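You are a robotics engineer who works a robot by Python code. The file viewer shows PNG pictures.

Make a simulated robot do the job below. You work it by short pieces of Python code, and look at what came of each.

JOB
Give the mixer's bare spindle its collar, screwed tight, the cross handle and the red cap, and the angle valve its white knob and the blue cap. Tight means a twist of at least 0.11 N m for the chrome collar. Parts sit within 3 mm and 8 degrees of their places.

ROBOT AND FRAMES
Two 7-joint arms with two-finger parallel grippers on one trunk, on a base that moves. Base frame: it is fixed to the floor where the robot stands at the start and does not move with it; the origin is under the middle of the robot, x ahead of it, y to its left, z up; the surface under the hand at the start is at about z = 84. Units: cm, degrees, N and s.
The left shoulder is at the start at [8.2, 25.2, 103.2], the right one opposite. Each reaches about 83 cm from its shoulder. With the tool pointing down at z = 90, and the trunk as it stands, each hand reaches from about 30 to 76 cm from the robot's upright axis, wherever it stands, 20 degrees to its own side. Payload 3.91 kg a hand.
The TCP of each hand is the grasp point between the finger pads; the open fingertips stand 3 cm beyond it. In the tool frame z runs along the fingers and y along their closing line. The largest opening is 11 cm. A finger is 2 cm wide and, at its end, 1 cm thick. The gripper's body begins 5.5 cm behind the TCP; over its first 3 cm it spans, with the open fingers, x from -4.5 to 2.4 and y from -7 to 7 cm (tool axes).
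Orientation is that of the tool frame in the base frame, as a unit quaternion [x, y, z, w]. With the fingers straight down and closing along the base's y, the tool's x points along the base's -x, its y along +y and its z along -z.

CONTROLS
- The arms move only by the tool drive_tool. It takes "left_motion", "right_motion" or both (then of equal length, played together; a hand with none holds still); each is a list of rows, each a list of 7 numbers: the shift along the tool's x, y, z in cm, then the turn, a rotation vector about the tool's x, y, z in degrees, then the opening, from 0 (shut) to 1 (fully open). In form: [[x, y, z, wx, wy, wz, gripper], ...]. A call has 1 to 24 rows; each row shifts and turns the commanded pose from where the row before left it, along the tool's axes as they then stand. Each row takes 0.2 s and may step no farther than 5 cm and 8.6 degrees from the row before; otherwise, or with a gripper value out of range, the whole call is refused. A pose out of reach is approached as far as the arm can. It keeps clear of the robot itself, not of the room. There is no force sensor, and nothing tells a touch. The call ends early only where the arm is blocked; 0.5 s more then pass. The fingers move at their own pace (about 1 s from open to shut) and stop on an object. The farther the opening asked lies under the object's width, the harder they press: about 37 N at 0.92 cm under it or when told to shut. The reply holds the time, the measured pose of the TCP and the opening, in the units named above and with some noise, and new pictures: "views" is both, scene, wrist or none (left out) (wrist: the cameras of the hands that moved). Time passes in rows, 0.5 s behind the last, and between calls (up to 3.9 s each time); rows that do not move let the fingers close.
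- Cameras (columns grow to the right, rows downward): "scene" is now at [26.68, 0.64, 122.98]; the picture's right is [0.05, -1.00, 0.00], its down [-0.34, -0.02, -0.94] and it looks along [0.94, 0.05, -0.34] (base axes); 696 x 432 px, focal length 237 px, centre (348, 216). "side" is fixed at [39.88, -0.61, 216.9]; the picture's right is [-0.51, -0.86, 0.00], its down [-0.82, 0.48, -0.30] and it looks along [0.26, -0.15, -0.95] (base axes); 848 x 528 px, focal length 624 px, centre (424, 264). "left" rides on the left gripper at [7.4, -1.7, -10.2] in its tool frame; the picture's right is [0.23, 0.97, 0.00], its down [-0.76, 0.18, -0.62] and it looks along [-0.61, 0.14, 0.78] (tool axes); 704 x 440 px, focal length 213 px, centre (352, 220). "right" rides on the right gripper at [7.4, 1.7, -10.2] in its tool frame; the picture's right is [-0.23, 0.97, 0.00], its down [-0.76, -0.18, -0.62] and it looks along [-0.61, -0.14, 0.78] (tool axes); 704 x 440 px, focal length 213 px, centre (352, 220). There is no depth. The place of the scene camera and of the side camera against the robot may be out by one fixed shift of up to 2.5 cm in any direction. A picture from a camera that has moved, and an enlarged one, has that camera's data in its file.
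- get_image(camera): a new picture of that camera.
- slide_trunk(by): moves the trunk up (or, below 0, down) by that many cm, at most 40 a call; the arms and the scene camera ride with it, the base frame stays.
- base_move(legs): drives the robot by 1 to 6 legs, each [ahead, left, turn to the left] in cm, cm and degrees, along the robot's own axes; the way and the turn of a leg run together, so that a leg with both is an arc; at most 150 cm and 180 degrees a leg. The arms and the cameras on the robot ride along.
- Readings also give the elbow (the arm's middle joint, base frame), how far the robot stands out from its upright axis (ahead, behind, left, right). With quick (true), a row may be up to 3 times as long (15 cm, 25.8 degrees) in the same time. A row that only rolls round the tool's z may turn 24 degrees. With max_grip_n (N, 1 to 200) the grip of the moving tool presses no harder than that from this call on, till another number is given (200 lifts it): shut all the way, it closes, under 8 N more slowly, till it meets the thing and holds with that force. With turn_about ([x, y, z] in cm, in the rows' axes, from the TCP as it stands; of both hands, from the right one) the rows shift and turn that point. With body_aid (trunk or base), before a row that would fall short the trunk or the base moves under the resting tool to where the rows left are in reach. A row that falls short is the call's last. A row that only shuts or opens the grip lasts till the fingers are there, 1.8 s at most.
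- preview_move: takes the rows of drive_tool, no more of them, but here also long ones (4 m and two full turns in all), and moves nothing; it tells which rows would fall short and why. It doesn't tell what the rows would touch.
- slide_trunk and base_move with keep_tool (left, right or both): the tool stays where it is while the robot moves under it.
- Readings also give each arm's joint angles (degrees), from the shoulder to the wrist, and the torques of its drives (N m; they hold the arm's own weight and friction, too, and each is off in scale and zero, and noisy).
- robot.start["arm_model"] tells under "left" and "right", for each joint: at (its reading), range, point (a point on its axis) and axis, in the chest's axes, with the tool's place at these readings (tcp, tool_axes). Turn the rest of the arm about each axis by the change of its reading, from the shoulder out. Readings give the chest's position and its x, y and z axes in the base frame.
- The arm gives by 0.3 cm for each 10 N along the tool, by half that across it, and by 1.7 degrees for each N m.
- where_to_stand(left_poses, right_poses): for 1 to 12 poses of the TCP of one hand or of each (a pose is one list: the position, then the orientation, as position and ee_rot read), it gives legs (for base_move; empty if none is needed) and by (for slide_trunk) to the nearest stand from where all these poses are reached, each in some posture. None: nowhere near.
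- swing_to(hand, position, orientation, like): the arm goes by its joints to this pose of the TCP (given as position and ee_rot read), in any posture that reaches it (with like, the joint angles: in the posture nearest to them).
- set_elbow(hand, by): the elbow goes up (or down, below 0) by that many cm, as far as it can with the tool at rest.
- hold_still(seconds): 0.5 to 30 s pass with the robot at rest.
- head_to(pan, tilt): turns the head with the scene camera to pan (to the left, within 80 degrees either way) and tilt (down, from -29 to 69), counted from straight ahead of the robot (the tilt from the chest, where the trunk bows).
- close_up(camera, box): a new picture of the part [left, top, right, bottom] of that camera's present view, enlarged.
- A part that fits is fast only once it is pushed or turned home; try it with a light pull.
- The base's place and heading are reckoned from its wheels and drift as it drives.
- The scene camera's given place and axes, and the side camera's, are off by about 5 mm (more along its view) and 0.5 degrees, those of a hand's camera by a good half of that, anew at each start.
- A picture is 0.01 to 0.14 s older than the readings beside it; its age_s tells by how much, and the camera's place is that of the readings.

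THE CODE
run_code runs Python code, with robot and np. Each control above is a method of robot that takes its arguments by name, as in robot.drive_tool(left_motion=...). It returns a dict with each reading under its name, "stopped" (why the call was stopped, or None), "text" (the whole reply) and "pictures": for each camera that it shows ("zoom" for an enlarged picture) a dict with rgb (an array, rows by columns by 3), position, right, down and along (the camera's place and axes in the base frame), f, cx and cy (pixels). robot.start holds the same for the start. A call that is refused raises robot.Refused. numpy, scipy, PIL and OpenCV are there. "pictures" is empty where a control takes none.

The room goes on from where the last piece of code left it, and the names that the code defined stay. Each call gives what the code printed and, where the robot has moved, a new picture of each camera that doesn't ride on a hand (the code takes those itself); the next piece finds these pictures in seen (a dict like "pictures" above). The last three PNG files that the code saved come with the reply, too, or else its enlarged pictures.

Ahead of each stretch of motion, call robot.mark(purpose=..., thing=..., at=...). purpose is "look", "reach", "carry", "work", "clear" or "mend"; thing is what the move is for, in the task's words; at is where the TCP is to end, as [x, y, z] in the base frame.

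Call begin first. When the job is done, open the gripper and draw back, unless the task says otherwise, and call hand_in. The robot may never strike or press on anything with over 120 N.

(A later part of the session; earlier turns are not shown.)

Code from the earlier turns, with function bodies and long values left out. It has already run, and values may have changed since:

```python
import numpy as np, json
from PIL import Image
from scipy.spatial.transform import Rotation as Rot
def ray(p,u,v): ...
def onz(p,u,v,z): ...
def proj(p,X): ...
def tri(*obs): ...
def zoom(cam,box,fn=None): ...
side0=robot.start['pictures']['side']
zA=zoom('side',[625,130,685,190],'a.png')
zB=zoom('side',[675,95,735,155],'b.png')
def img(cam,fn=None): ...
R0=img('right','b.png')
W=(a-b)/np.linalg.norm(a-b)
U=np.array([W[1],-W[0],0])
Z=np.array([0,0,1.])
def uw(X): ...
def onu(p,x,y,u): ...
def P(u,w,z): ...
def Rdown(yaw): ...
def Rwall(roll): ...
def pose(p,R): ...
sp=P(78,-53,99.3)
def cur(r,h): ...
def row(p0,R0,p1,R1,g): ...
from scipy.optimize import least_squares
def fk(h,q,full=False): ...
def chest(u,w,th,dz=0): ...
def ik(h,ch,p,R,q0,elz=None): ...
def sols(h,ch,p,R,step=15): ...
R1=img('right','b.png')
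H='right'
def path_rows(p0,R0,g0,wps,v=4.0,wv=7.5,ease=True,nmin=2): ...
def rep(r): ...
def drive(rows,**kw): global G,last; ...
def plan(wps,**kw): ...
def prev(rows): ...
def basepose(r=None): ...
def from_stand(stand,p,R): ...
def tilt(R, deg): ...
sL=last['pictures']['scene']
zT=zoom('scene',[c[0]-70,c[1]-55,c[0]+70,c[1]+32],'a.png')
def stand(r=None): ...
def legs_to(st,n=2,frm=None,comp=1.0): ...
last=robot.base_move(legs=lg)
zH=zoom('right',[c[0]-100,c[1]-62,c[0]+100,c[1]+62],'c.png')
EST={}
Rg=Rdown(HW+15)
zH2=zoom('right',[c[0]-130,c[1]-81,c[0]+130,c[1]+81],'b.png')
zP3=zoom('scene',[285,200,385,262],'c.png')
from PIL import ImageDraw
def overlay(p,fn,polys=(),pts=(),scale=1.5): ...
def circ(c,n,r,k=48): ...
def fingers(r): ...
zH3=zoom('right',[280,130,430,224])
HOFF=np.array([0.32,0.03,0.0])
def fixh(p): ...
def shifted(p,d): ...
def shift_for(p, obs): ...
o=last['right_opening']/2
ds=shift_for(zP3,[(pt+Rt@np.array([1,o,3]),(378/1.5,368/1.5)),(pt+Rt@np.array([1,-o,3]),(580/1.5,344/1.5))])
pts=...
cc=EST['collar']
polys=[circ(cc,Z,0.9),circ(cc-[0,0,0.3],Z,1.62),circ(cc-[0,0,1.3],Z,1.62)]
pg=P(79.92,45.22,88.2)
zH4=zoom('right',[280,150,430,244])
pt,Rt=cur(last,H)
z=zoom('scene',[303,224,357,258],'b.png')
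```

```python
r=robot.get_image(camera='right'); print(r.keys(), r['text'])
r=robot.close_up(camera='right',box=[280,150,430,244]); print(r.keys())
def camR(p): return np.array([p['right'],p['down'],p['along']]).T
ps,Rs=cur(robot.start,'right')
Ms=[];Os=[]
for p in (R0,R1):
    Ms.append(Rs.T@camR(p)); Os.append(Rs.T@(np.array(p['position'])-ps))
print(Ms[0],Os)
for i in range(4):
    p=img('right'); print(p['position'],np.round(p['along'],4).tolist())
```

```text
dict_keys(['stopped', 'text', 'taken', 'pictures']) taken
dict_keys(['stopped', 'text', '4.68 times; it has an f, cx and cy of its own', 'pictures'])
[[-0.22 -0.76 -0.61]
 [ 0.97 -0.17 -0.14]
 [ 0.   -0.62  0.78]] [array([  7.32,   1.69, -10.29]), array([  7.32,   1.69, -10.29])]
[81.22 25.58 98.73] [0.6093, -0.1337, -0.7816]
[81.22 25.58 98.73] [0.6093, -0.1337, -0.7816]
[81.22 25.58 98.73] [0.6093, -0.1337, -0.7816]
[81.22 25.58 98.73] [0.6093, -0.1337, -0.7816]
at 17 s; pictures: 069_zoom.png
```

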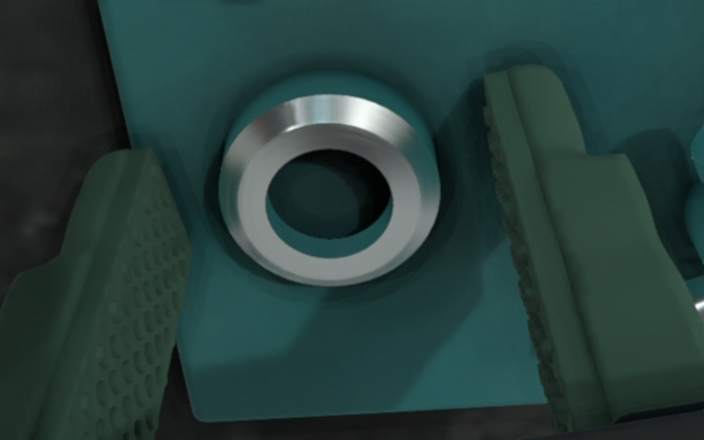

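```python
# nominal mount: looks along (-0.61,-0.14,0.78), right has no z part
al=Ms[0][:,2].copy(); print(np.round(Ms[0],4).tolist())
O_n=np.array([7.36,1.69,-10.24])
a_xy=-O_n[:2]/np.linalg.norm(O_n[:2]); 
for p,rr in ((zH4,last),):
    pt,Rt=cur(rr,H); print(np.round(Rt.T@camR(p),4).tolist(), Rt.T@(np.array(p['position'])-pt))
pitch=np.arccos(0.7825)
al=np.r_[a_xy*np.sin(pitch),np.cos(pitch)]; rt=np.array([a_xy[1],-a_xy[0],0]); dn=np.cross(al,rt)
M_n=np.array([rt,dn,al]).T; print(np.round(M_n,4).tolist())
def tool_of(p):
    R=camR(p)@M_n.T; u_,_,v_=np.linalg.svd(R); R=u_@v_
    return np.array(p['position'])-R@O_n,R
def fingers_at(p,R,op):
    o=op/2; out=[]
    for s in (-1,1):
        out.append([p+R@np.array(v) for v in [(1,s*o,-2),(1,s*o,3),(-1,s*o,3),(-1,s*o,-2),(-1,s*o,3),(-1,s*(o+1),3),(1,s*(o+1),3),(1,s*o,3)]])
    return out
for p in (zH,zH3,zH4):
    t,R=tool_of(p); print(uw(t), uw(R[:,2]).round(4).tolist())
t,R=tool_of(zH4)
overlay(fixh(zH4),'a.png',fingers_at(t,R,4.84))
t,R=tool_of(zH3)
overlay(fixh(zH3),'b.png',fingers_at(t,R,5.28))
X,e=tri((fixh(zH),273,275),(fixh(zH3),532/1.5,228/1.5),(fixh(zH4),494/1.5,305/1.5)); print(uw(X),e)
X,e=tri((fixh(zH3),532/1.5,228/1.5),(fixh(zH4),494/1.5,305/1.5)); print(uw(X),e)
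```

```text
[[-0.2235, -0.7612, -0.6089], [0.9747, -0.1734, -0.141], [0.0017, -0.625, 0.7806]]
[[-0.2284, -0.7607, -0.6076], [0.9735, -0.1784, -0.1426], [0.0001, -0.6241, 0.7813]] [  7.22   1.58 -10.3 ]
[[-0.2238, -0.7627, -0.6069], [0.9746, -0.1751, -0.1393], [0.0, -0.6227, 0.7825]]
[ 65.77  41.03 103.15] [0.3436, -0.0031, -0.9391]
[80.02 44.6  93.31] [-0.0003, -0.0045, -1.0]
[79.93 45.13 88.5 ] [0.0014, 0.0019, -1.0]
[79.85 45.29 86.51] [0.07, 0.11, 0.05]
[79.83 45.26 86.57] [0.07, 0.07]
at 17 s; pictures: a.png, b.png
```

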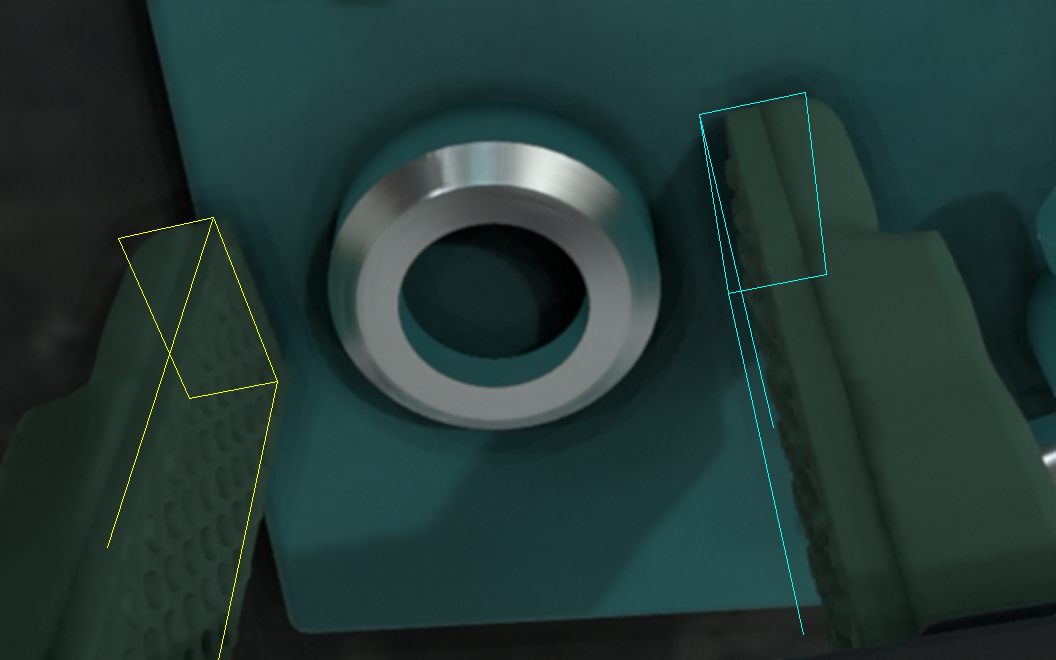

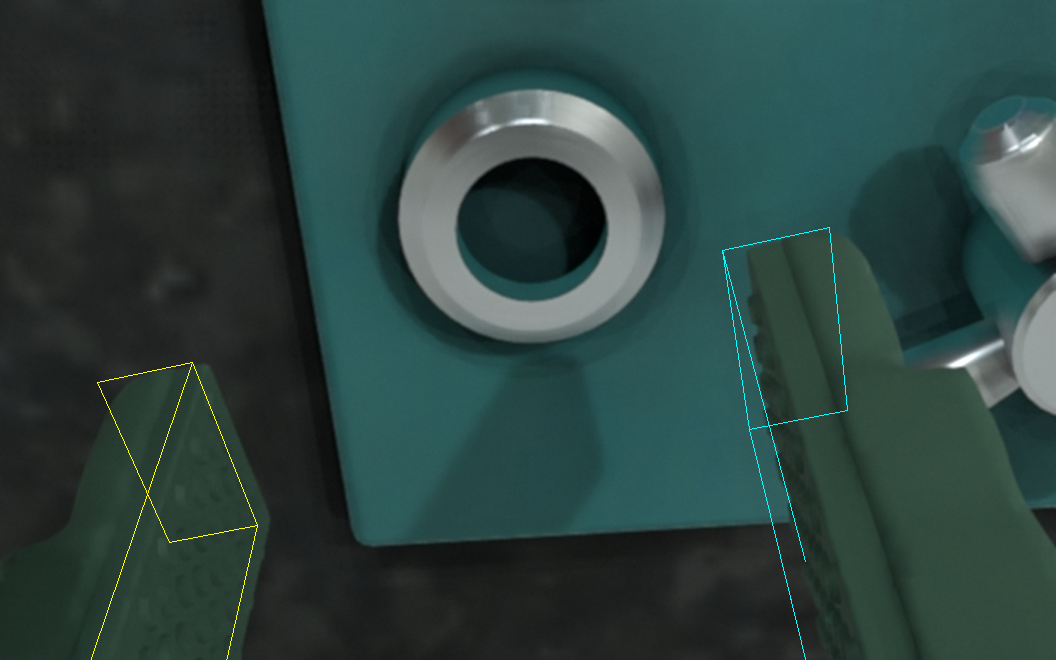

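```python
HOFF=np.array([0.14,0.0,0.0])
def intool(p):
    q=dict(p); q['position']=O_n+M_n@HOFF; q['right'],q['down'],q['along']=M_n.T; return q
def tz(p,u,v,z): return onz(intool(p),u,v,z)
for z in (1.7,1.95,2.2): print(z,tz(zH4,494/1.5,305/1.5,z), np.linalg.norm(tz(zH4,399/1.5,305/1.5,z)-tz(zH4,590/1.5,305/1.5,z)))
zs=zoom('scene',[308,226,352,254])
Image.fromarray(zs['rgb']).resize((1392,864),Image.LANCZOS).save('b.png')
overlay(intool(zH4),'a.png',fingers_at(np.zeros(3),np.eye(3),4.84)+[circ([0,0,1.95],Z,0.92),circ([0,0,2.25],Z,1.66),circ([0,0,3.3],Z,1.66)])
```

```text
1.7 [0.25 0.08 1.7 ] 1.770890587291338
1.95 [0.1  0.04 1.95] 1.8079695359364663
2.2 [-0.05  0.    2.2 ] 1.845048484581595
at 17 s; pictures: b.png, a.png
```

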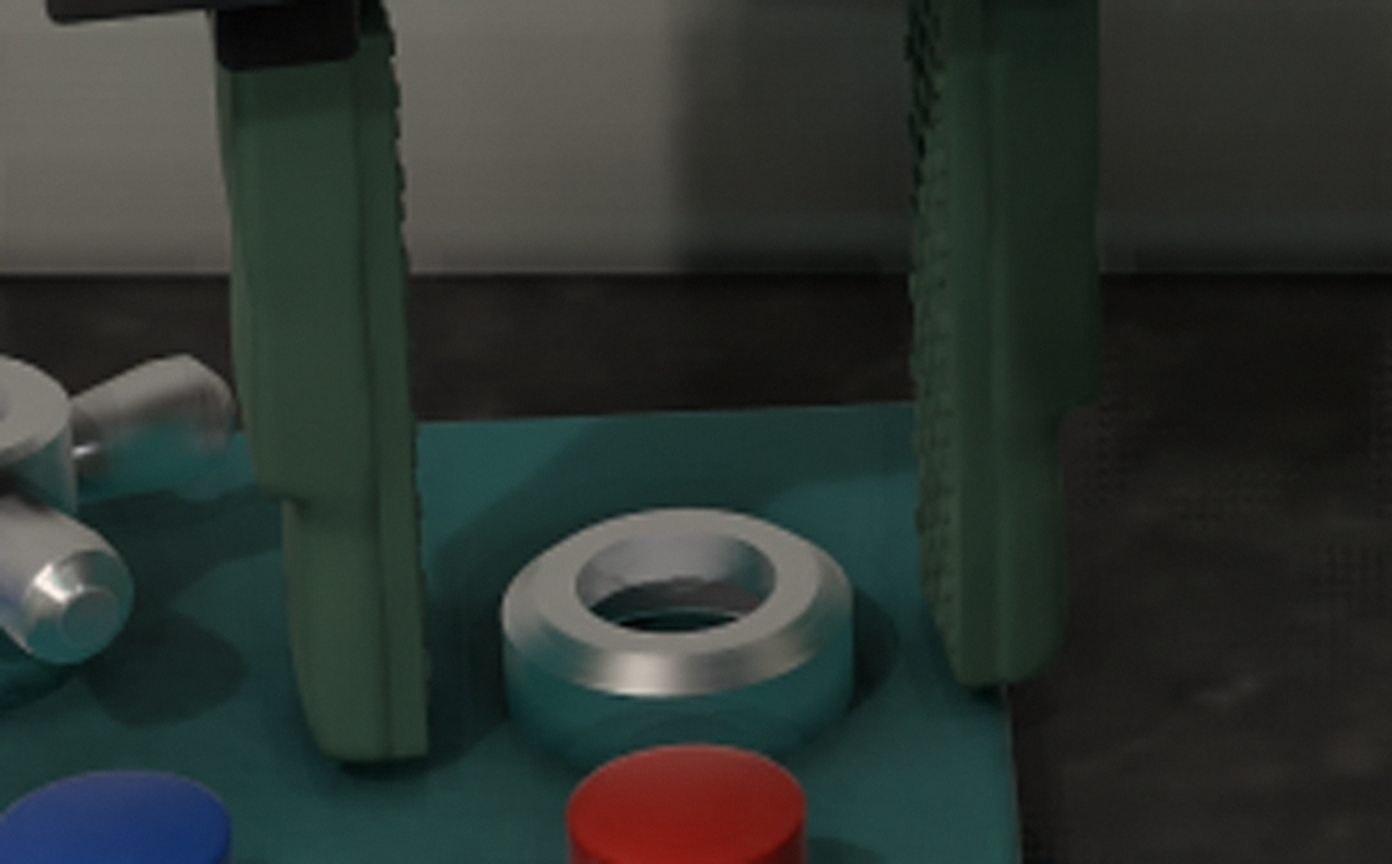

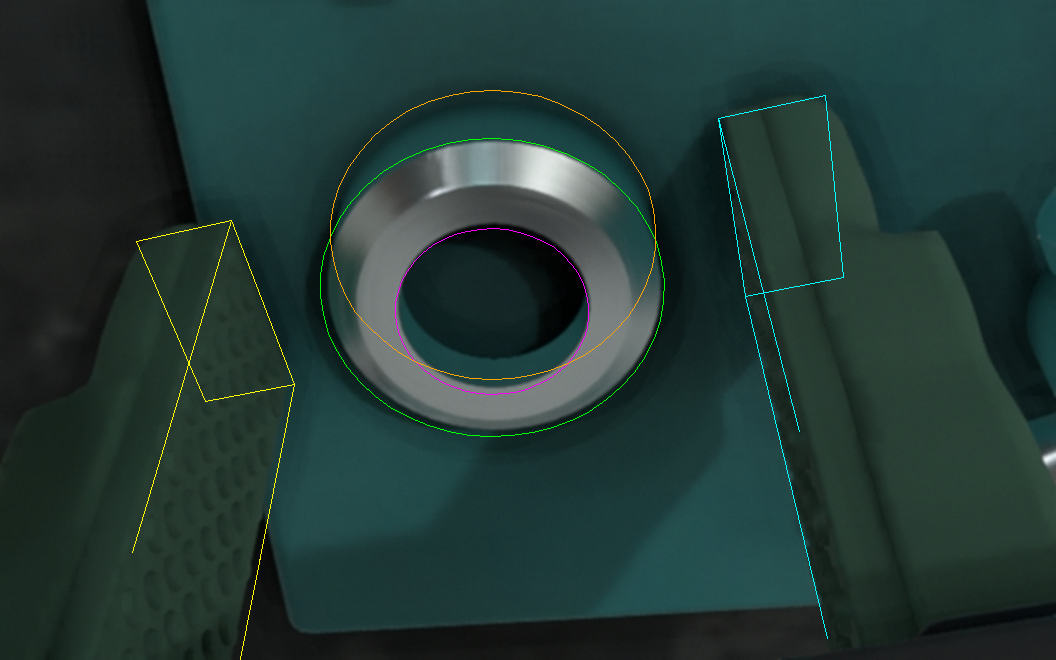

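```python
robot.mark(purpose='reach',thing='chrome collar',at=pg.tolist())
drive([[0,0,0,0,0,0,0]],max_grip_n=18)
zH5=zoom('right',[280,150,430,244])
overlay(intool(zH5),'a.png',fingers_at(np.zeros(3),np.eye(3),last['right_opening'])+[circ([0,0,1.95],Z,0.9),circ([0,0,2.25],Z,1.6)])
```

```text
t 17.7 stop None | uwz [79.75 45.24 88.42] open 3.24 | q [ 126.   60.  -85.   52.  -93.   96. -143.] elbow [ 58.6  23.1 104.3] | tq [15.13, -0.57, 6.0, 0.17, 0.07, 0.24, -0.06] | base [5.84, 24.95, 45.6]
   ["right joints allow a turn about the tool's z of: [310.0, -30.0]"]
at 18 s; pictures: scene, side, a.png
```

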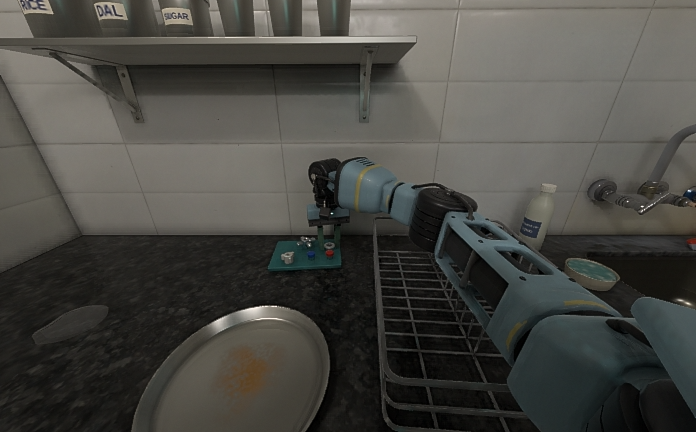

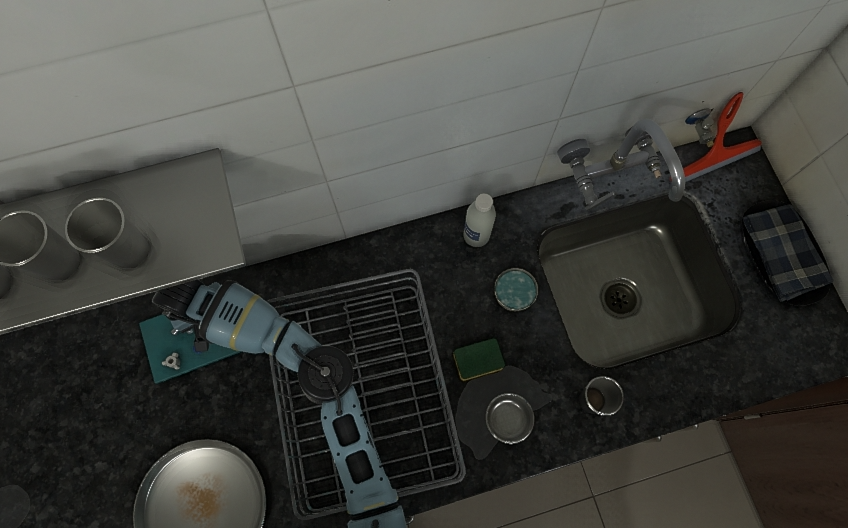

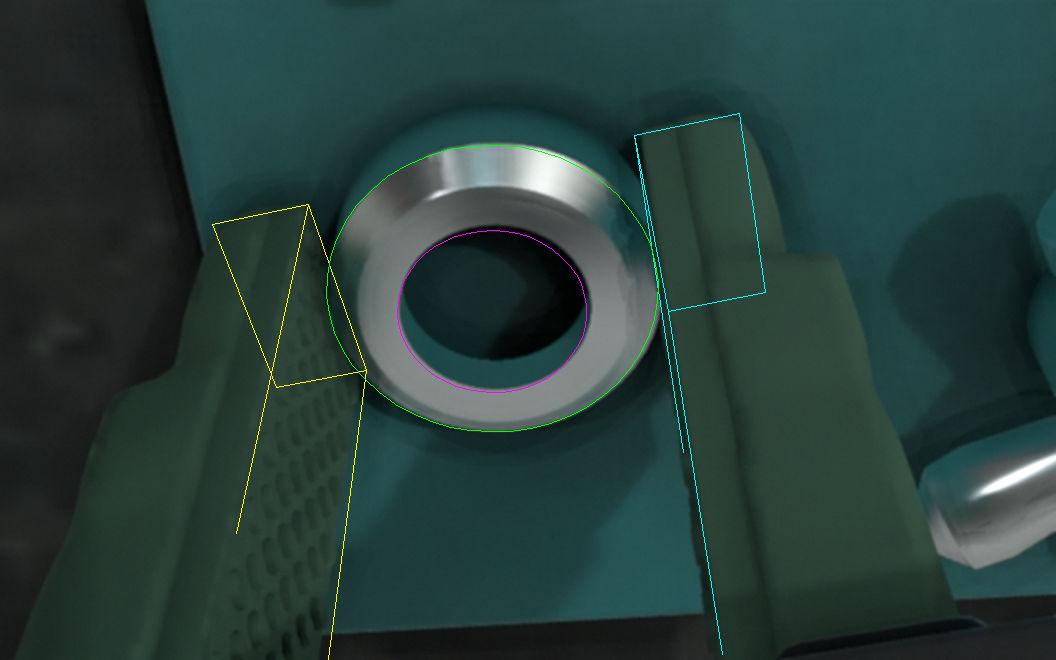

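```python
pcar=P(66,42,103.5); Rcar=tilt(Rg,20)
pt,Rt=cur(last,H)
rows=plan([(pt+[0,0,4],Rg,0),(P(76,44.3,98.5),tilt(Rg,4),0),(pcar,Rcar,0)])
prev(rows)
robot.mark(purpose='carry',thing='chrome collar',at=P(79,-53,99.3).tolist())
drive(rows)
zH6=zoom('right',[280,150,430,244])
overlay(intool(zH6),'a.png',fingers_at(np.zeros(3),np.eye(3),last['right_opening'])+[circ([0,0,1.95],Z,0.9),circ([0,0,2.25],Z,1.6)])
def neg(q):
    q=np.array(q); q[4:]=(np.array([q[4]+180,-q[5],q[6]+180])+180)%360-180; return q
for th,w in ((15,-12),(10,-12),(15,-6)):
  for p in (P(71,-53,99.3),P(79,-53,99.3)):
    print(th,w,uw(p))
    for s in sols('right',chest(-0.5,w,th),p,Rwall(0)):
        if 50<s[0]<110 and s[1][1]<100: print('  ',s[0],neg(s[1]).round(),s[2].round())
```

```text
8 rows: every row is in reach
t 19.8 stop None | uwz [ 66.14  41.97 103.36] open 3.24 | q [ 144.   74.  -82.  104.  -99.  114. -111.] elbow [ 58.   14.2 107.8] | tq [10.29, -4.86, 7.04, -1.27, -0.25, 0.18, -0.11] | base [5.84, 24.95, 45.6]
   ["right joints allow a turn about the tool's z of: [280.0, -60.0]"]
15 -12 [ 71.  -53.   99.3]
   75 [ 43.  98. -22. 108. -21. -34. 119.] [ 25. -66. 107.]
   90 [ 170.   94. -140.  108.  -10.  -31.   96.] [ 24. -66. 101.]
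   105 [ 23.  75.  16. 108.   4. -30.  71.] [ 24. -65.  95.]
15 -12 [ 79.  -53.   99.3]
   75 [ 155.   77. -135.   90.  -21.  -28.  121.] [ 32. -63. 106.]
   90 [105.  80. -74.  90. -10. -25.  97.] [ 31. -63. 101.]
   105 [ 70.  73. -30.  90.   4. -24.  71.] [ 31. -62.  96.]
10 -12 [ 71.  -53.   99.3]
   75 [ 168.   79. -147.  105.  -18.  -34.  117.] [ 25. -66. 107.]
   90 [ 95.  83. -65. 105.  -9. -32.  96.] [ 24. -66. 101.]
   105 [ 56.  74. -17. 105.   3. -31.  72.] [ 24. -65.  95.]
10 -12 [ 79.  -53.   99.3]
   60 [ 158.   62. -147.   86.  -26.  -32.  140.] [ 32. -61. 111.]
   75 [ 142.   69. -121.   86.  -20.  -28.  121.] [ 31. -63. 106.]
   90 [114.  71. -83.  86. -10. -25.  98.] [ 31. -63. 101.]
   105 [ 89.  67. -48.  86.   3. -24.  72.] [ 31. -62.  96.]
15 -6 [ 71.  -53.   99.3]
   75 [ 66.  99. -46. 101. -31. -24. 129.] [ 23. -60. 107.]
   90 [ 151.   97. -121.  101.  -12.  -20.   99.] [ 22. -61. 101.]
   105 [ 11.  74.  30. 101.  12. -20.  63.] [ 22. -60.  95.]
15 -6 [ 79.  -53.   99.3]
   75 [ 159.   80. -139.   82.  -35.  -19.  134.] [ 30. -57. 106.]
   90 [ 99.  82. -68.  82. -15. -15. 102.] [ 30. -58. 101.]
   105 [ 64.  75. -22.  82.  14. -15.  62.] [ 30. -57.  96.]
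at 20 s; pictures: scene, side, a.png
```

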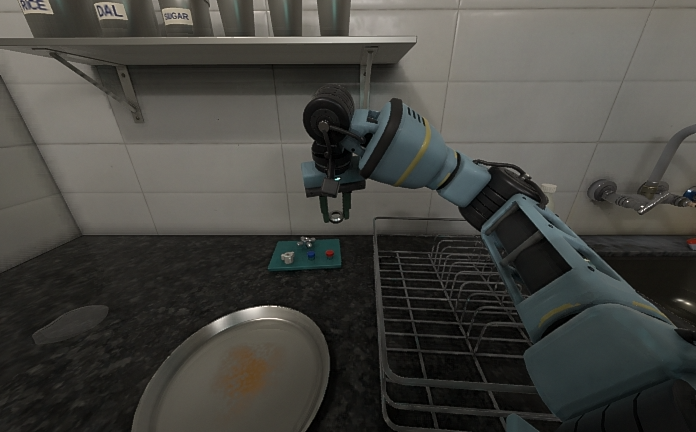

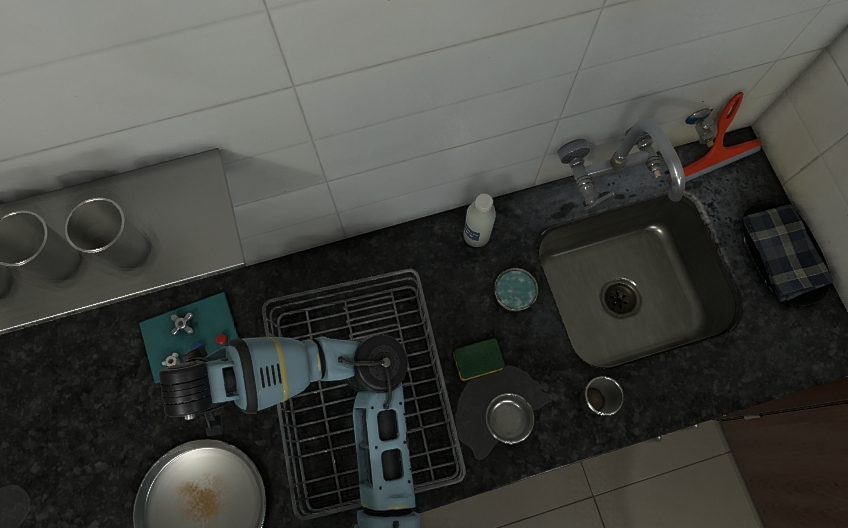

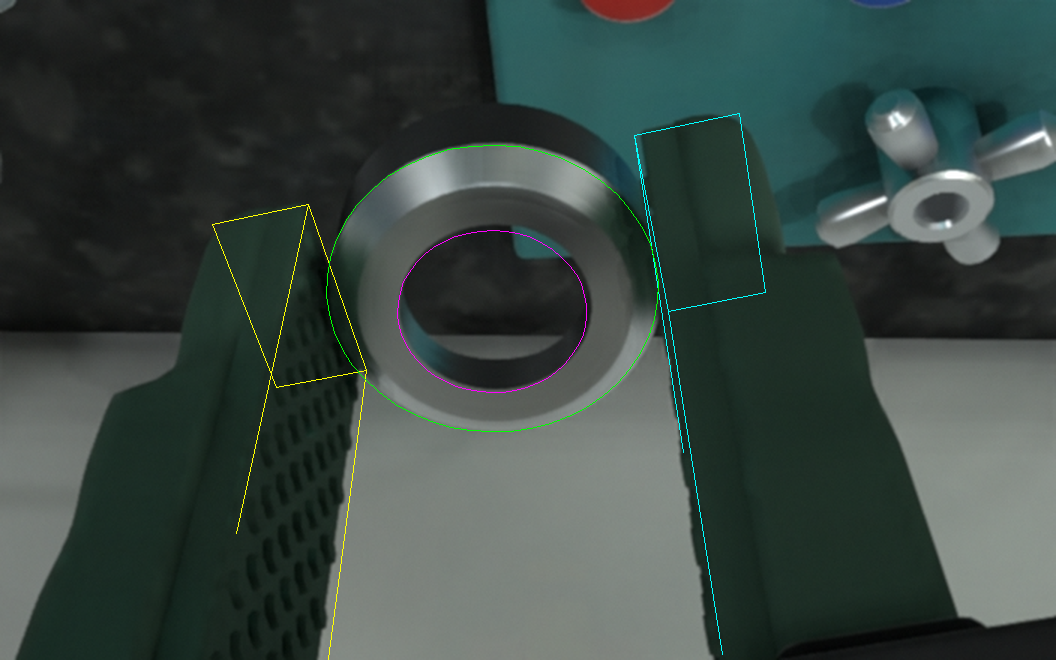

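```python
MIX=(-0.7,-11,8)
lg=legs_to(MIX,2); print(lg)
last=robot.base_move(legs=lg); rep(last); print(stand())
sT=last['pictures']['scene']; print(proj(sT,sp))
```

```text
[[-13.557410793942097, -12.539625336283056, -25.96064075020938], [-6.700133524797968, -17.209119726468522, -25.96064075020938]]
t 23.4 stop None | uwz [ 52.64 -54.8  103.42] open 0.0 | q [ 144.   74.  -82.  104. -100.  114. -111.] elbow [ 25.7 -65.2 107.9] | tq [10.72, -4.65, 7.16, -1.05, -0.36, 0.22, 0.0] | base [-3.38, -11.14, -6.9]
[ -0.52 -11.63   7.42]
[268.04 199.96]
at 23 s; pictures: scene, side
```

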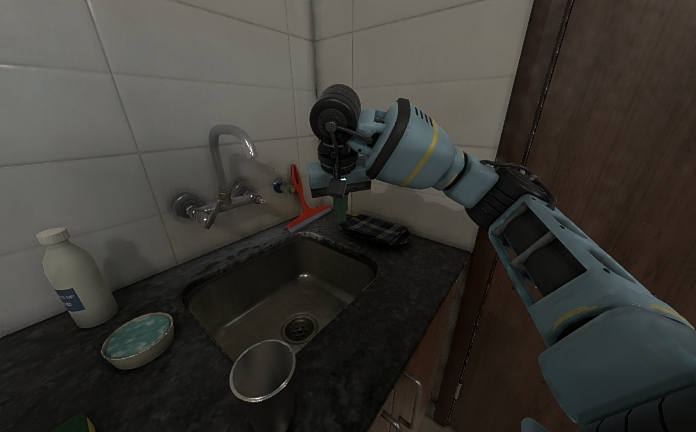

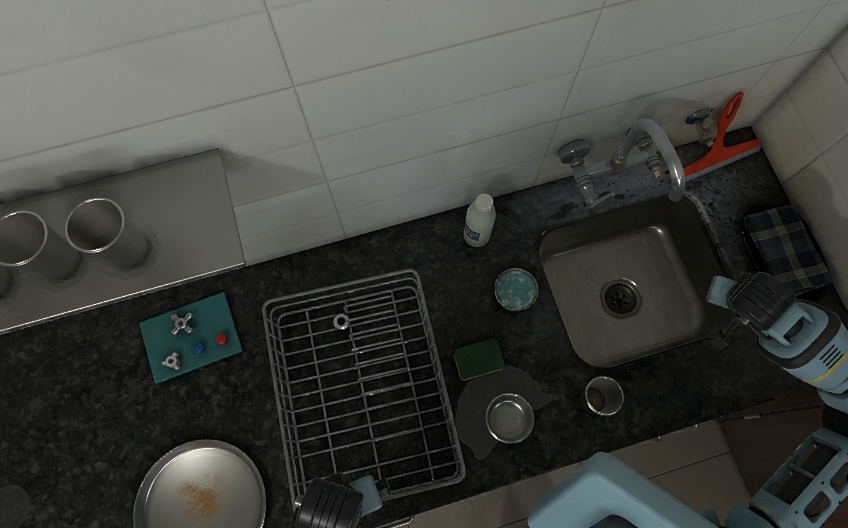

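```python
print(last['text'])
zc=zoom('side',[296,294,386,350],'a.png')
zr=zoom('side',[250,255,480,400],'b.png')
zT2=zoom('scene',[215,160,335,235],'c.png')
print(uw(onz(side0,341,322,86)))
```

```text
clock: 23.4
left_position: [41.64, 11.76, 112.15]
left_ee_rot: [0.061, 0.998, 0.0, -0.001]
left_opening: 11.01
left_joint angles: [16.9, 136.3, 43.6, 104.1, 137.0, -93.8, 40.8]
left_joint torques: [7.96, 5.05, 4.77, -4.06, -0.07, -0.03, -0.15]
left_elbow: [19.47, 32.94, 127.06]
right_position: [37.45, -66.12, 103.42]
right_ee_rot: [0.433, 0.884, -0.114, 0.134]
right_opening: 0.0
right_joint angles: [144.2, 73.8, -82.4, 103.5, -99.5, 113.8, -111.2]
right_joint torques: [10.72, -4.65, 7.16, -1.05, -0.36, 0.22, 0.0]
right_elbow: [8.77, -69.57, 107.93]
trunk travel left (down, up): [-29.3, 22.1]
robot x, y, heading: [-3.38, -11.14, -6.9]
stands out: [52.3, 31.6, 54.9, 63.0]
chest position: [2.7, -12.0, 104.39]
chest axes: [[0.8228, -0.1023, -0.559], [0.1228, 0.9924, -0.0008], [0.5549, -0.068, 0.8292]]
head pan, tilt: [-57.9, 24.1]
[71.47 18.25 86.  ]
at 23 s; pictures: a.png, b.png, c.png
```

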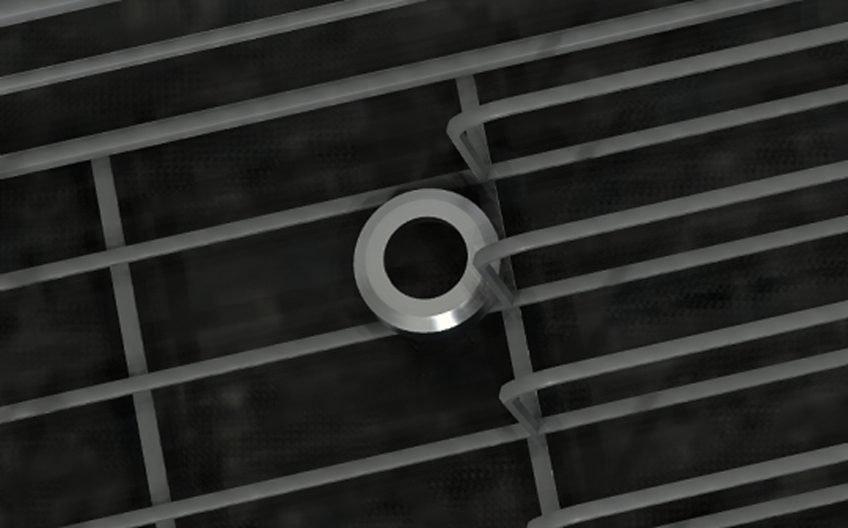

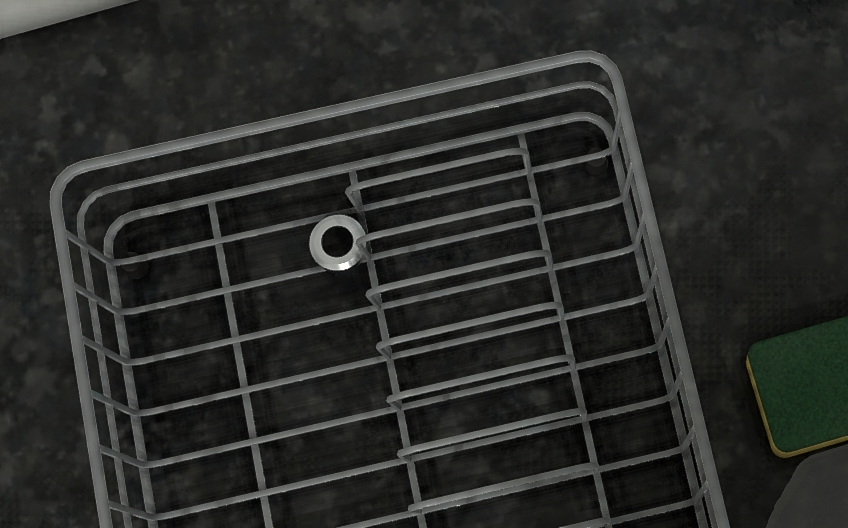

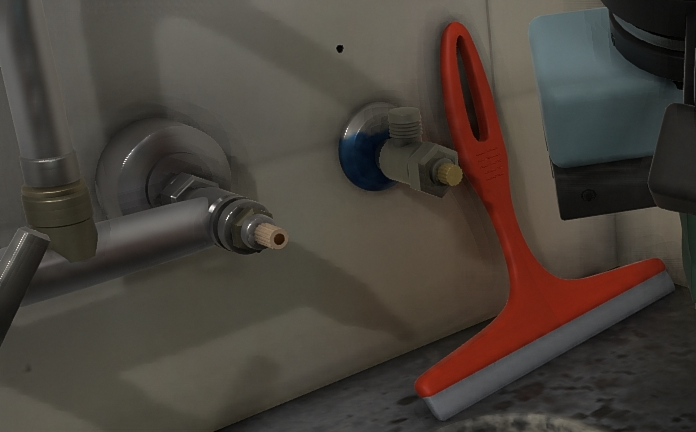

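```python
print('spindle',uw(tri((zT2,279,239),(zA,459,410))[0]),tri((zT2,279,239),(zA,459,410))[1])
print('valve',uw(tri((zT2,453,175),(zB,478,445))[0]),tri((zT2,453,175),(zB,478,445))[1])
REC=(-0.7,17,46)
lg=legs_to(REC,2); print(lg)
robot.mark(purpose='mend',thing='chrome collar',at=P(71.5,18.5,90).tolist())
last=robot.base_move(legs=lg); rep(last); print(stand())
sR=last['pictures']['scene']
R5=img('right','a.png')
c=proj(sR,P(71.5,18.5,88)); print(c)
zR=zoom('scene',[c[0]-60,c[1]-45,c[0]+60,c[1]+30],'b.png')
c=proj(R5,P(71.8,19,88)); print(c)
zH7=zoom('right',[c[0]-100,c[1]-62,c[0]+100,c[1]+62],'c.png')
```

```text
spindle [ 79.95 -53.09  98.61] [0.52, 0.52]
valve [ 84.02 -67.11  97.61] [0.58, 0.58]
[[4.13420646762806, 13.776089941842992, 19.28935924979062], [8.452902958687819, 11.637042097274206, 19.28935924979062]]
t 26.8 stop None | uwz [ 67.71  17.77 103.45] open 0.0 | q [ 144.   74.  -82.  104. -100.  114. -111.] elbow [ 53.2  -7.2 107.9] | tq [10.38, -4.58, 7.17, -1.25, -0.24, 0.14, -0.09] | base [3.57, 16.94, 32.2]
[-0.73 17.3  46.52]
[336.28 256.2 ]
[370.4  116.22]
at 27 s; pictures: scene, side, a.png, b.png, c.png
```

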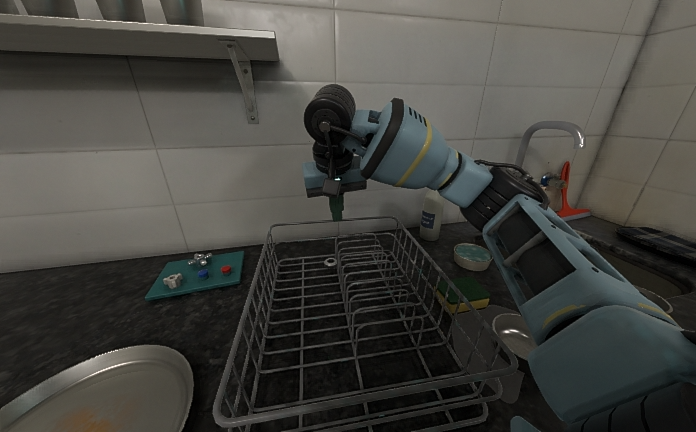

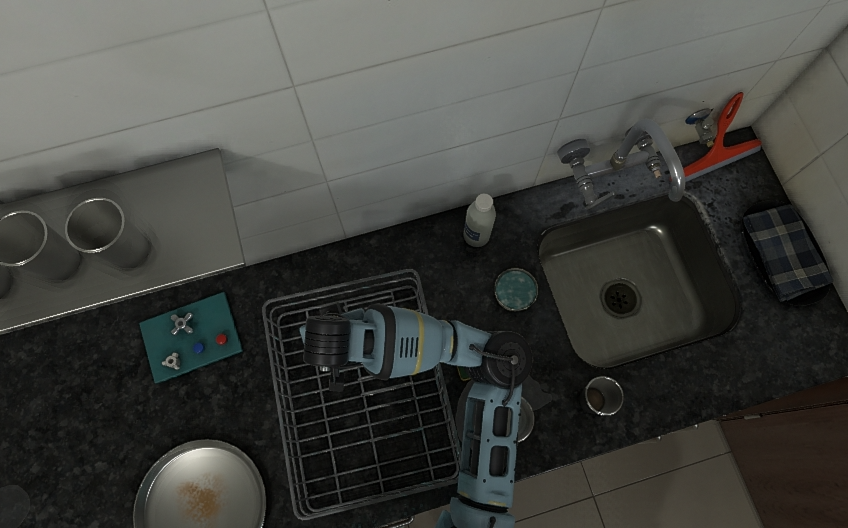

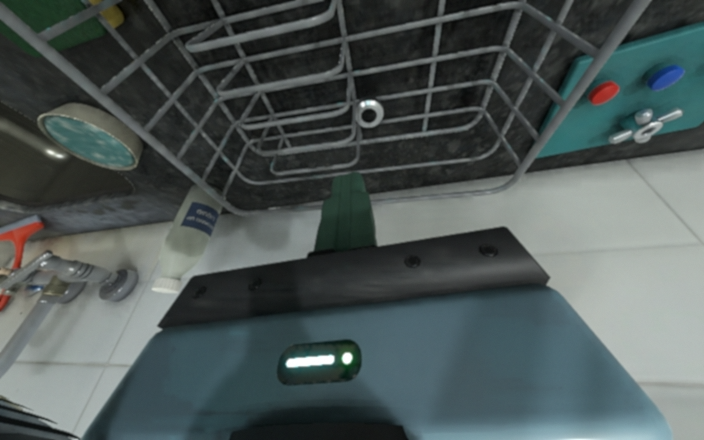

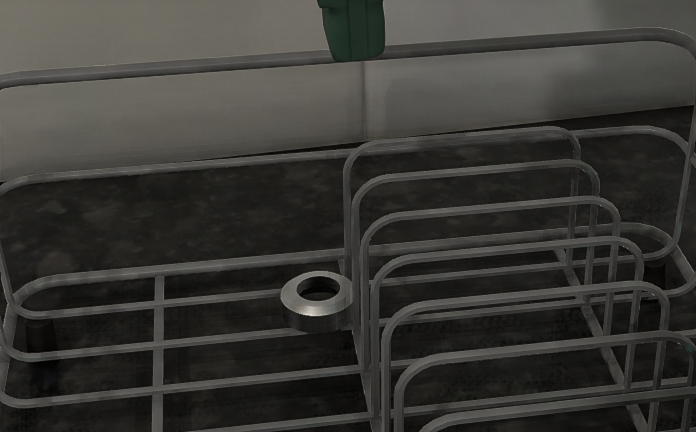

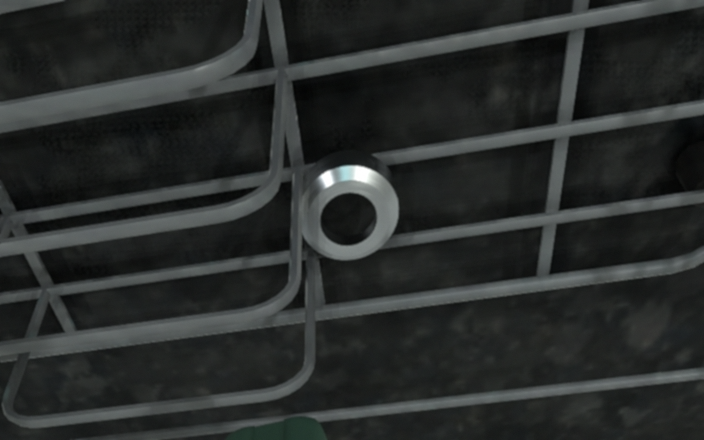

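```python
t,R=tool_of(zH7); t2,R2_=cur(last,H); print(uw(t),uw(t2)); t=(t+t2)/2
ds2=shift_for(zR,[(t+R@np.array([1,0,3]),(358,61))]); print('scene shift',uw(ds2))
hR=fixh(zH7); sRz=shifted(zR,ds2)
Xc,e=tri((hR,349,219),(sRz,318,288)); print('collar',uw(Xc),e)
Xc2,e=tri((hR,349,219),(zc,425,257)); print('collar',uw(Xc2),e)
dside=shift_for(zc,[(Xc,(425,257))]); print('side shift',uw(dside))
zcs=shifted(zc,dside); zrs=shifted(zr,dside)
for n,a,b in [('foot far',(310,257),(487,178)),('foot near',(297,173),(512,302)),('foot 3',(284,73),(537,428)),('x far',(551,219),(117,257)),('x near',(563,130),(141,384)),('floor rim',(544,283),(100,150))]:
    X,e=tri((hR,*a),(zcs,*b)); print(n,uw(X),e)
# lines along W: intersect two viewing planes
def wline(obs):
    A=[];b=[]
    for p,x,y in obs:
        o,d=ray(p,x,y); n=np.cross(d,W); n/=np.linalg.norm(n); A.append([n@U,n[2]]); b.append(n@o)
    s=np.linalg.lstsq(np.array(A),np.array(b),rcond=None)[0]; return s, np.array(A)@s-np.array(b)
print('hoop1 top',wline([(hR,230,397),(zcs,560,100),(sRz,410,140)]))
print('hoop2 top',wline([(hR,230,320),(zcs,560,236),(sRz,420,174)]))
print('hoop3 top',wline([(hR,200,215),(zcs,580,370),(sRz,430,213)]))
print('rim',wline([(fixh(R5),400,202),(zrs,300,118),(sRz,280,57)]))
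print('mid rail',wline([(hR,500,396),(zrs,320,141),(sRz,280,160)]))
print('floor rail',wline([(hR,450,298),(zrs,300,178),(sRz,250,263)]))
z=zoom('scene',[296,150,378,226],'a.png')
pt,Rt=cur(last,H)
def box(p,R,x,y,z): 
    c=[p+R@np.array(v) for v in [(x[0],y[0],z),(x[1],y[0],z),(x[1],y[1],z),(x[0],y[1],z),(x[0],y[0],z)]]; return c
overlay(shifted(z,ds2),'a.png',[box(pt,Rt,(-4.5,2.4),(-7,7),-5.5),box(pt,Rt,(-4.5,2.4),(-7,7),-8.5)])
overlay(zT,'b.png',[])
```

```text
[ 67.64  17.85 103.39] [ 67.71  17.77 103.45]
scene shift [ 0.15 -0.99  0.63]
collar [72.56 18.9  86.73] [0.04, 0.04]
collar [71.15 18.53 88.59] [0.54, 0.54]
side shift [1.04 0.74 0.31]
foot far [74.17 17.23 86.01] [0.09, 0.09]
foot near [71.3  17.37 85.58] [0.05, 0.05]
foot 3 [68.41 17.55 85.21] [0.04, 0.04]
x far [74.81 25.8  85.51] [0.06, 0.06]
x near [71.82 25.95 85.37] [0.06, 0.06]
floor rim [77.29 25.64 85.75] [0.13, 0.13]
hoop1 top (array([73.41, 93.39]), array([ 0.06, -0.02, -0.04]))
hoop2 top (array([70.54, 93.35]), array([-0.02,  0.01,  0.01]))
hoop3 top (array([67.59, 93.19]), array([ 0.04, -0.03, -0.02]))
rim (array([77.53, 96.12]), array([-0.01,  0.  ,  0.01]))
mid rail (array([77.56, 90.79]), array([-0.08,  0.03,  0.06]))
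floor rail (array([77.31, 85.42]), array([-0.15,  0.07,  0.09]))
at 27 s; pictures: a.png, b.png
```

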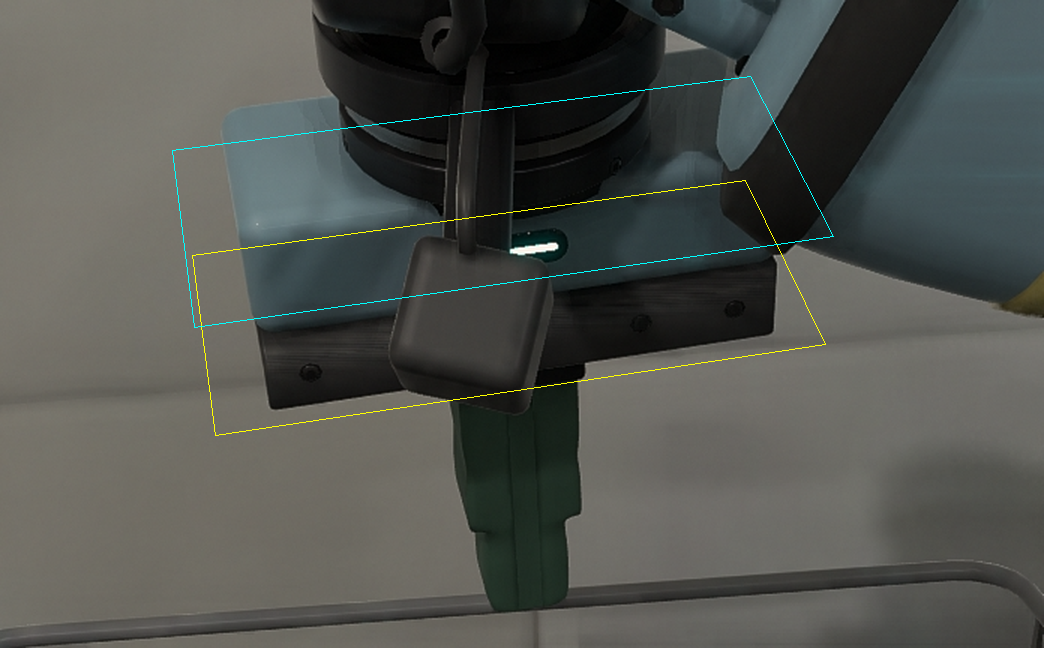

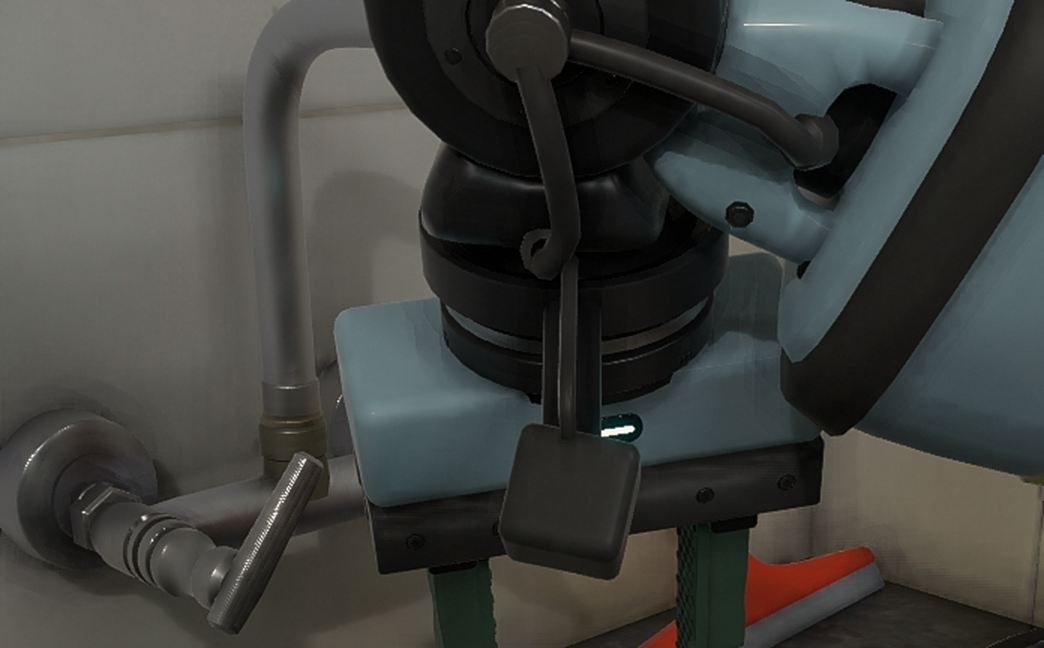

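```python
def rack_model(x):
    u0,w0,z0,phi,sp_,h,lean,wid=x
    A=Rot.from_euler('z',phi,degrees=True).as_matrix(); a,b=A@U,A@W
    o=P(u0,w0,z0); up=Z+a*np.tan(np.radians(lean))
    L={}
    for i in range(4):
        f=o-a*sp_*i
        L['wire',i]=(f,b); L['up',i]=(f,up/np.linalg.norm(up)); L['top',i]=(f+up*h,b); L['up2',i]=(f-b*wid,up/np.linalg.norm(up))
    L['long',0]=(o,a); L['long',1]=(o+b*wid,a); L['long',2]=(o-b*wid,a)
    return L,a,b,o,up
obs=[(hR,('wire',0),[(640,208),(480,228),(200,271),(100,285)]),(hR,('wire',1),[(650,116),(450,147),(220,188),(80,208)]),(hR,('wire',2),[(640,16),(450,46),(330,66)]),
     (hR,('top',0),[(230,397),(80,416)]),(hR,('top',1),[(230,320),(80,341)]),(hR,('top',2),[(200,215),(60,239)]),(hR,('top',3),[(180,79),(40,111)]),
     (hR,('up',0),[(311,300),(310,350)]),(hR,('up',1),[(297,200),(296,270)]),(hR,('up',2),[(280,100),(275,160)]),(hR,('long',1),[(575,50),(548,240)]),
     (zcs,('wire',0),[(50,271),(300,215),(600,153),(800,108)]),(zcs,('wire',1),[(50,405),(300,349),(600,281),(800,236)]),(zcs,('wire',2),[(300,486),(650,404)]),
     (zcs,('top',0),[(560,99),(800,43)]),(zcs,('top',1),[(560,236),(800,180)]),(zcs,('top',2),[(600,367),(800,321)]),(zcs,('long',0),[(468,95),(522,360),(545,490)]),(zcs,('long',1),[(105,190),(150,440)]),
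     (sRz,('wire',0),[(100,306),(220,296)]),(sRz,('wire',1),[(100,350),(220,339)]),(sRz,('top',0),[(410,140),(520,131)]),(sRz,('top',1),[(420,174),(540,164)]),(sRz,('top',2),[(430,213),(560,201)]),(sRz,('long',1),[(160,300),(158,400)])]
def resid(x):
    L=rack_model(x[:8])[0]; e=[]
    for p,k,uvs in obs:
        q=p
        if p is zcs: q=shifted(p,P(x[8],x[9],0))
        if p is sRz: q=shifted(p,P(0,x[10],x[11]))
        for uv in uvs:
            o,d=ray(q,*uv); n=np.cross(d,L[k][1]); e.append((L[k][0]-o)@n/np.linalg.norm(n))
    X=np.array(x[12:15])
    for q,uv in ((hR,(349,219)),(shifted(zcs,P(x[8],x[9],0)),(425,257)),(shifted(sRz,P(0,x[10],x[11])),(318,288))):
        o,d=ray(q,*uv); e+=list(np.cross(P(*X)-o,d))
    return np.r_[e,0.3*np.array(x[8:12])]
s=least_squares(resid,[74.2,17.3,85.4,-3.8,2.9,7.9,0,8.5,0,0,0,0,72.56,18.9,86.73]); print(s.x,np.abs(s.fun).max(),s.fun.std())
RK=s.x; L,ra,rb,ro,rup=rack_model(RK[:8])
Xc=P(*RK[12:15]); print('collar in rack frame',(Xc-ro)@ra,(Xc-ro)@rb,(Xc-ro)[2])
polys=[[L['wire',i][0]+rb*12,L['wire',i][0],L['top',i][0],L['top',i][0]-rb*8] for i in range(4)]+[circ(Xc,Z,0.9),circ(Xc-Z*0.3,Z,1.65)]
overlay(hR,'a.png',polys); overlay(shifted(sRz,P(0,RK[10],RK[11])),'b.png',polys)
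def bline(obs):
    A=[];b=[]
    for p,x,y in obs:
        o,d=ray(p,x,y); n=np.cross(d,rb); n/=np.linalg.norm(n); A.append([n@ra,n[2]]); b.append(n@(o-ro))
    return np.linalg.lstsq(np.array(A),np.array(b),rcond=None)[0]
print('rim',bline([(fixh(R5),400,202),(shifted(zrs,P(RK[8],RK[9],0)),300,118),(shifted(sRz,P(0,RK[10],RK[11])),280,57)]))
```

```text
[74.51 17.27 85.29 -2.8   3.04  7.99 -5.49  8.62  0.1   0.03 -0.04 -0.02 72.65 18.89 86.64] 0.1394914682070931 0.05990607077370542
collar in rack frame -1.9379893391115772 1.5356025009265646 1.344776483067875
rim [ 3.08 10.69]
at 27 s; pictures: a.png, b.png
```

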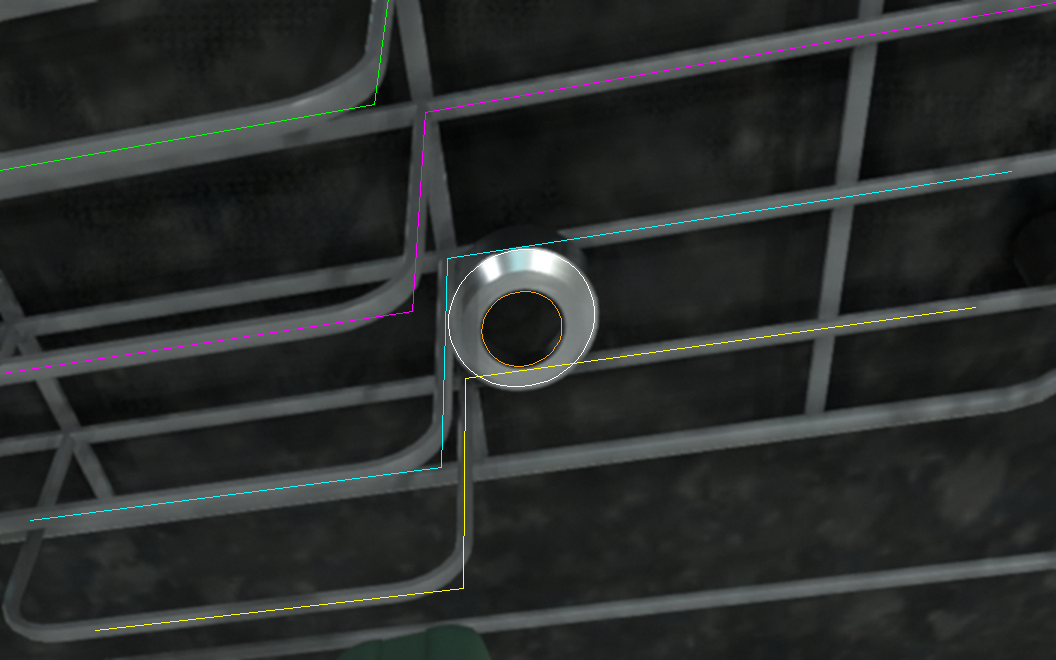

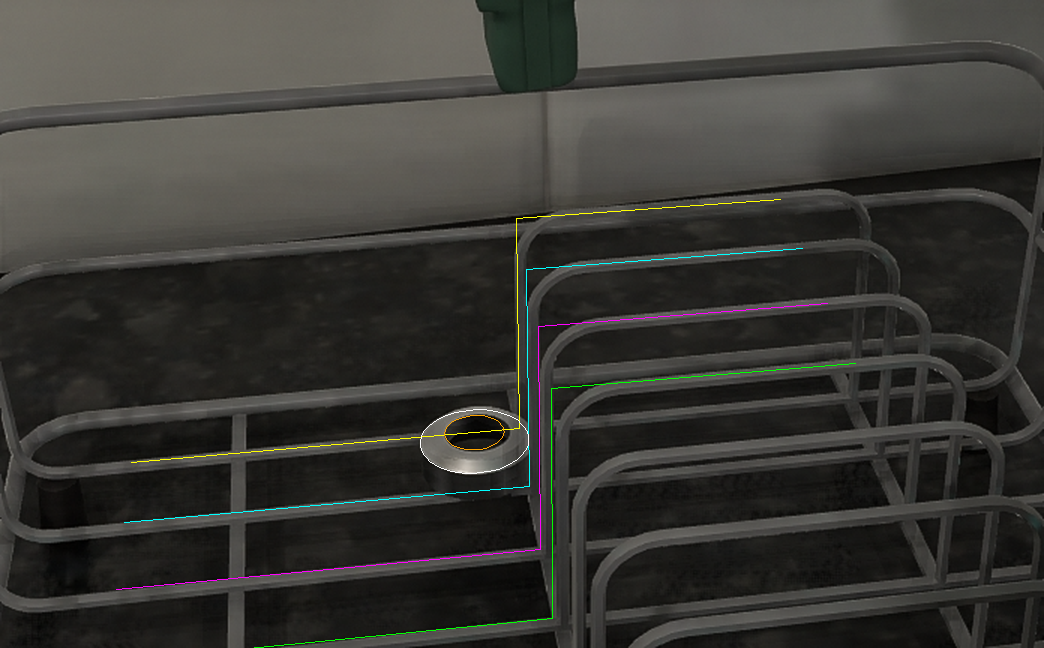

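```python
zl=zoom('left',[110,140,290,290])
def fing_outline(p,R,s,o):
    return [[p+R@np.array(v) for v in [(1,s*o,-5.5),(1,s*o,3),(-1,s*o,3),(-1,s*o,-5.5)]],[p+R@np.array(v) for v in [(1.3,s*o,-4.5),(-1.3,s*o,-4.5)]]]
pl,Rl=cur(last,'left')
overlay(zl,'a.png',fing_outline(pl,Rl,-1,5.5))
pl,Rl=cur(robot.start,'left')
def crop(p,x0,y0,x1,y1,k):
    q=dict(p); q['rgb']=np.array(Image.fromarray(p['rgb'][y0:y1,x0:x1]).resize(((x1-x0)*k,(y1-y0)*k),Image.BICUBIC)); q['f']=p['f']*k; q['cx']=(p['cx']-x0)*k; q['cy']=(p['cy']-y0)*k; return q
overlay(crop(shifted(sL,ds2),450,60,680,300,4),'b.png',fing_outline(pl,Rl,-1,5.5)+fing_outline(pl,Rl,1,5.5),scale=1)
```

```text
at 27 s; pictures: a.png, b.png
```

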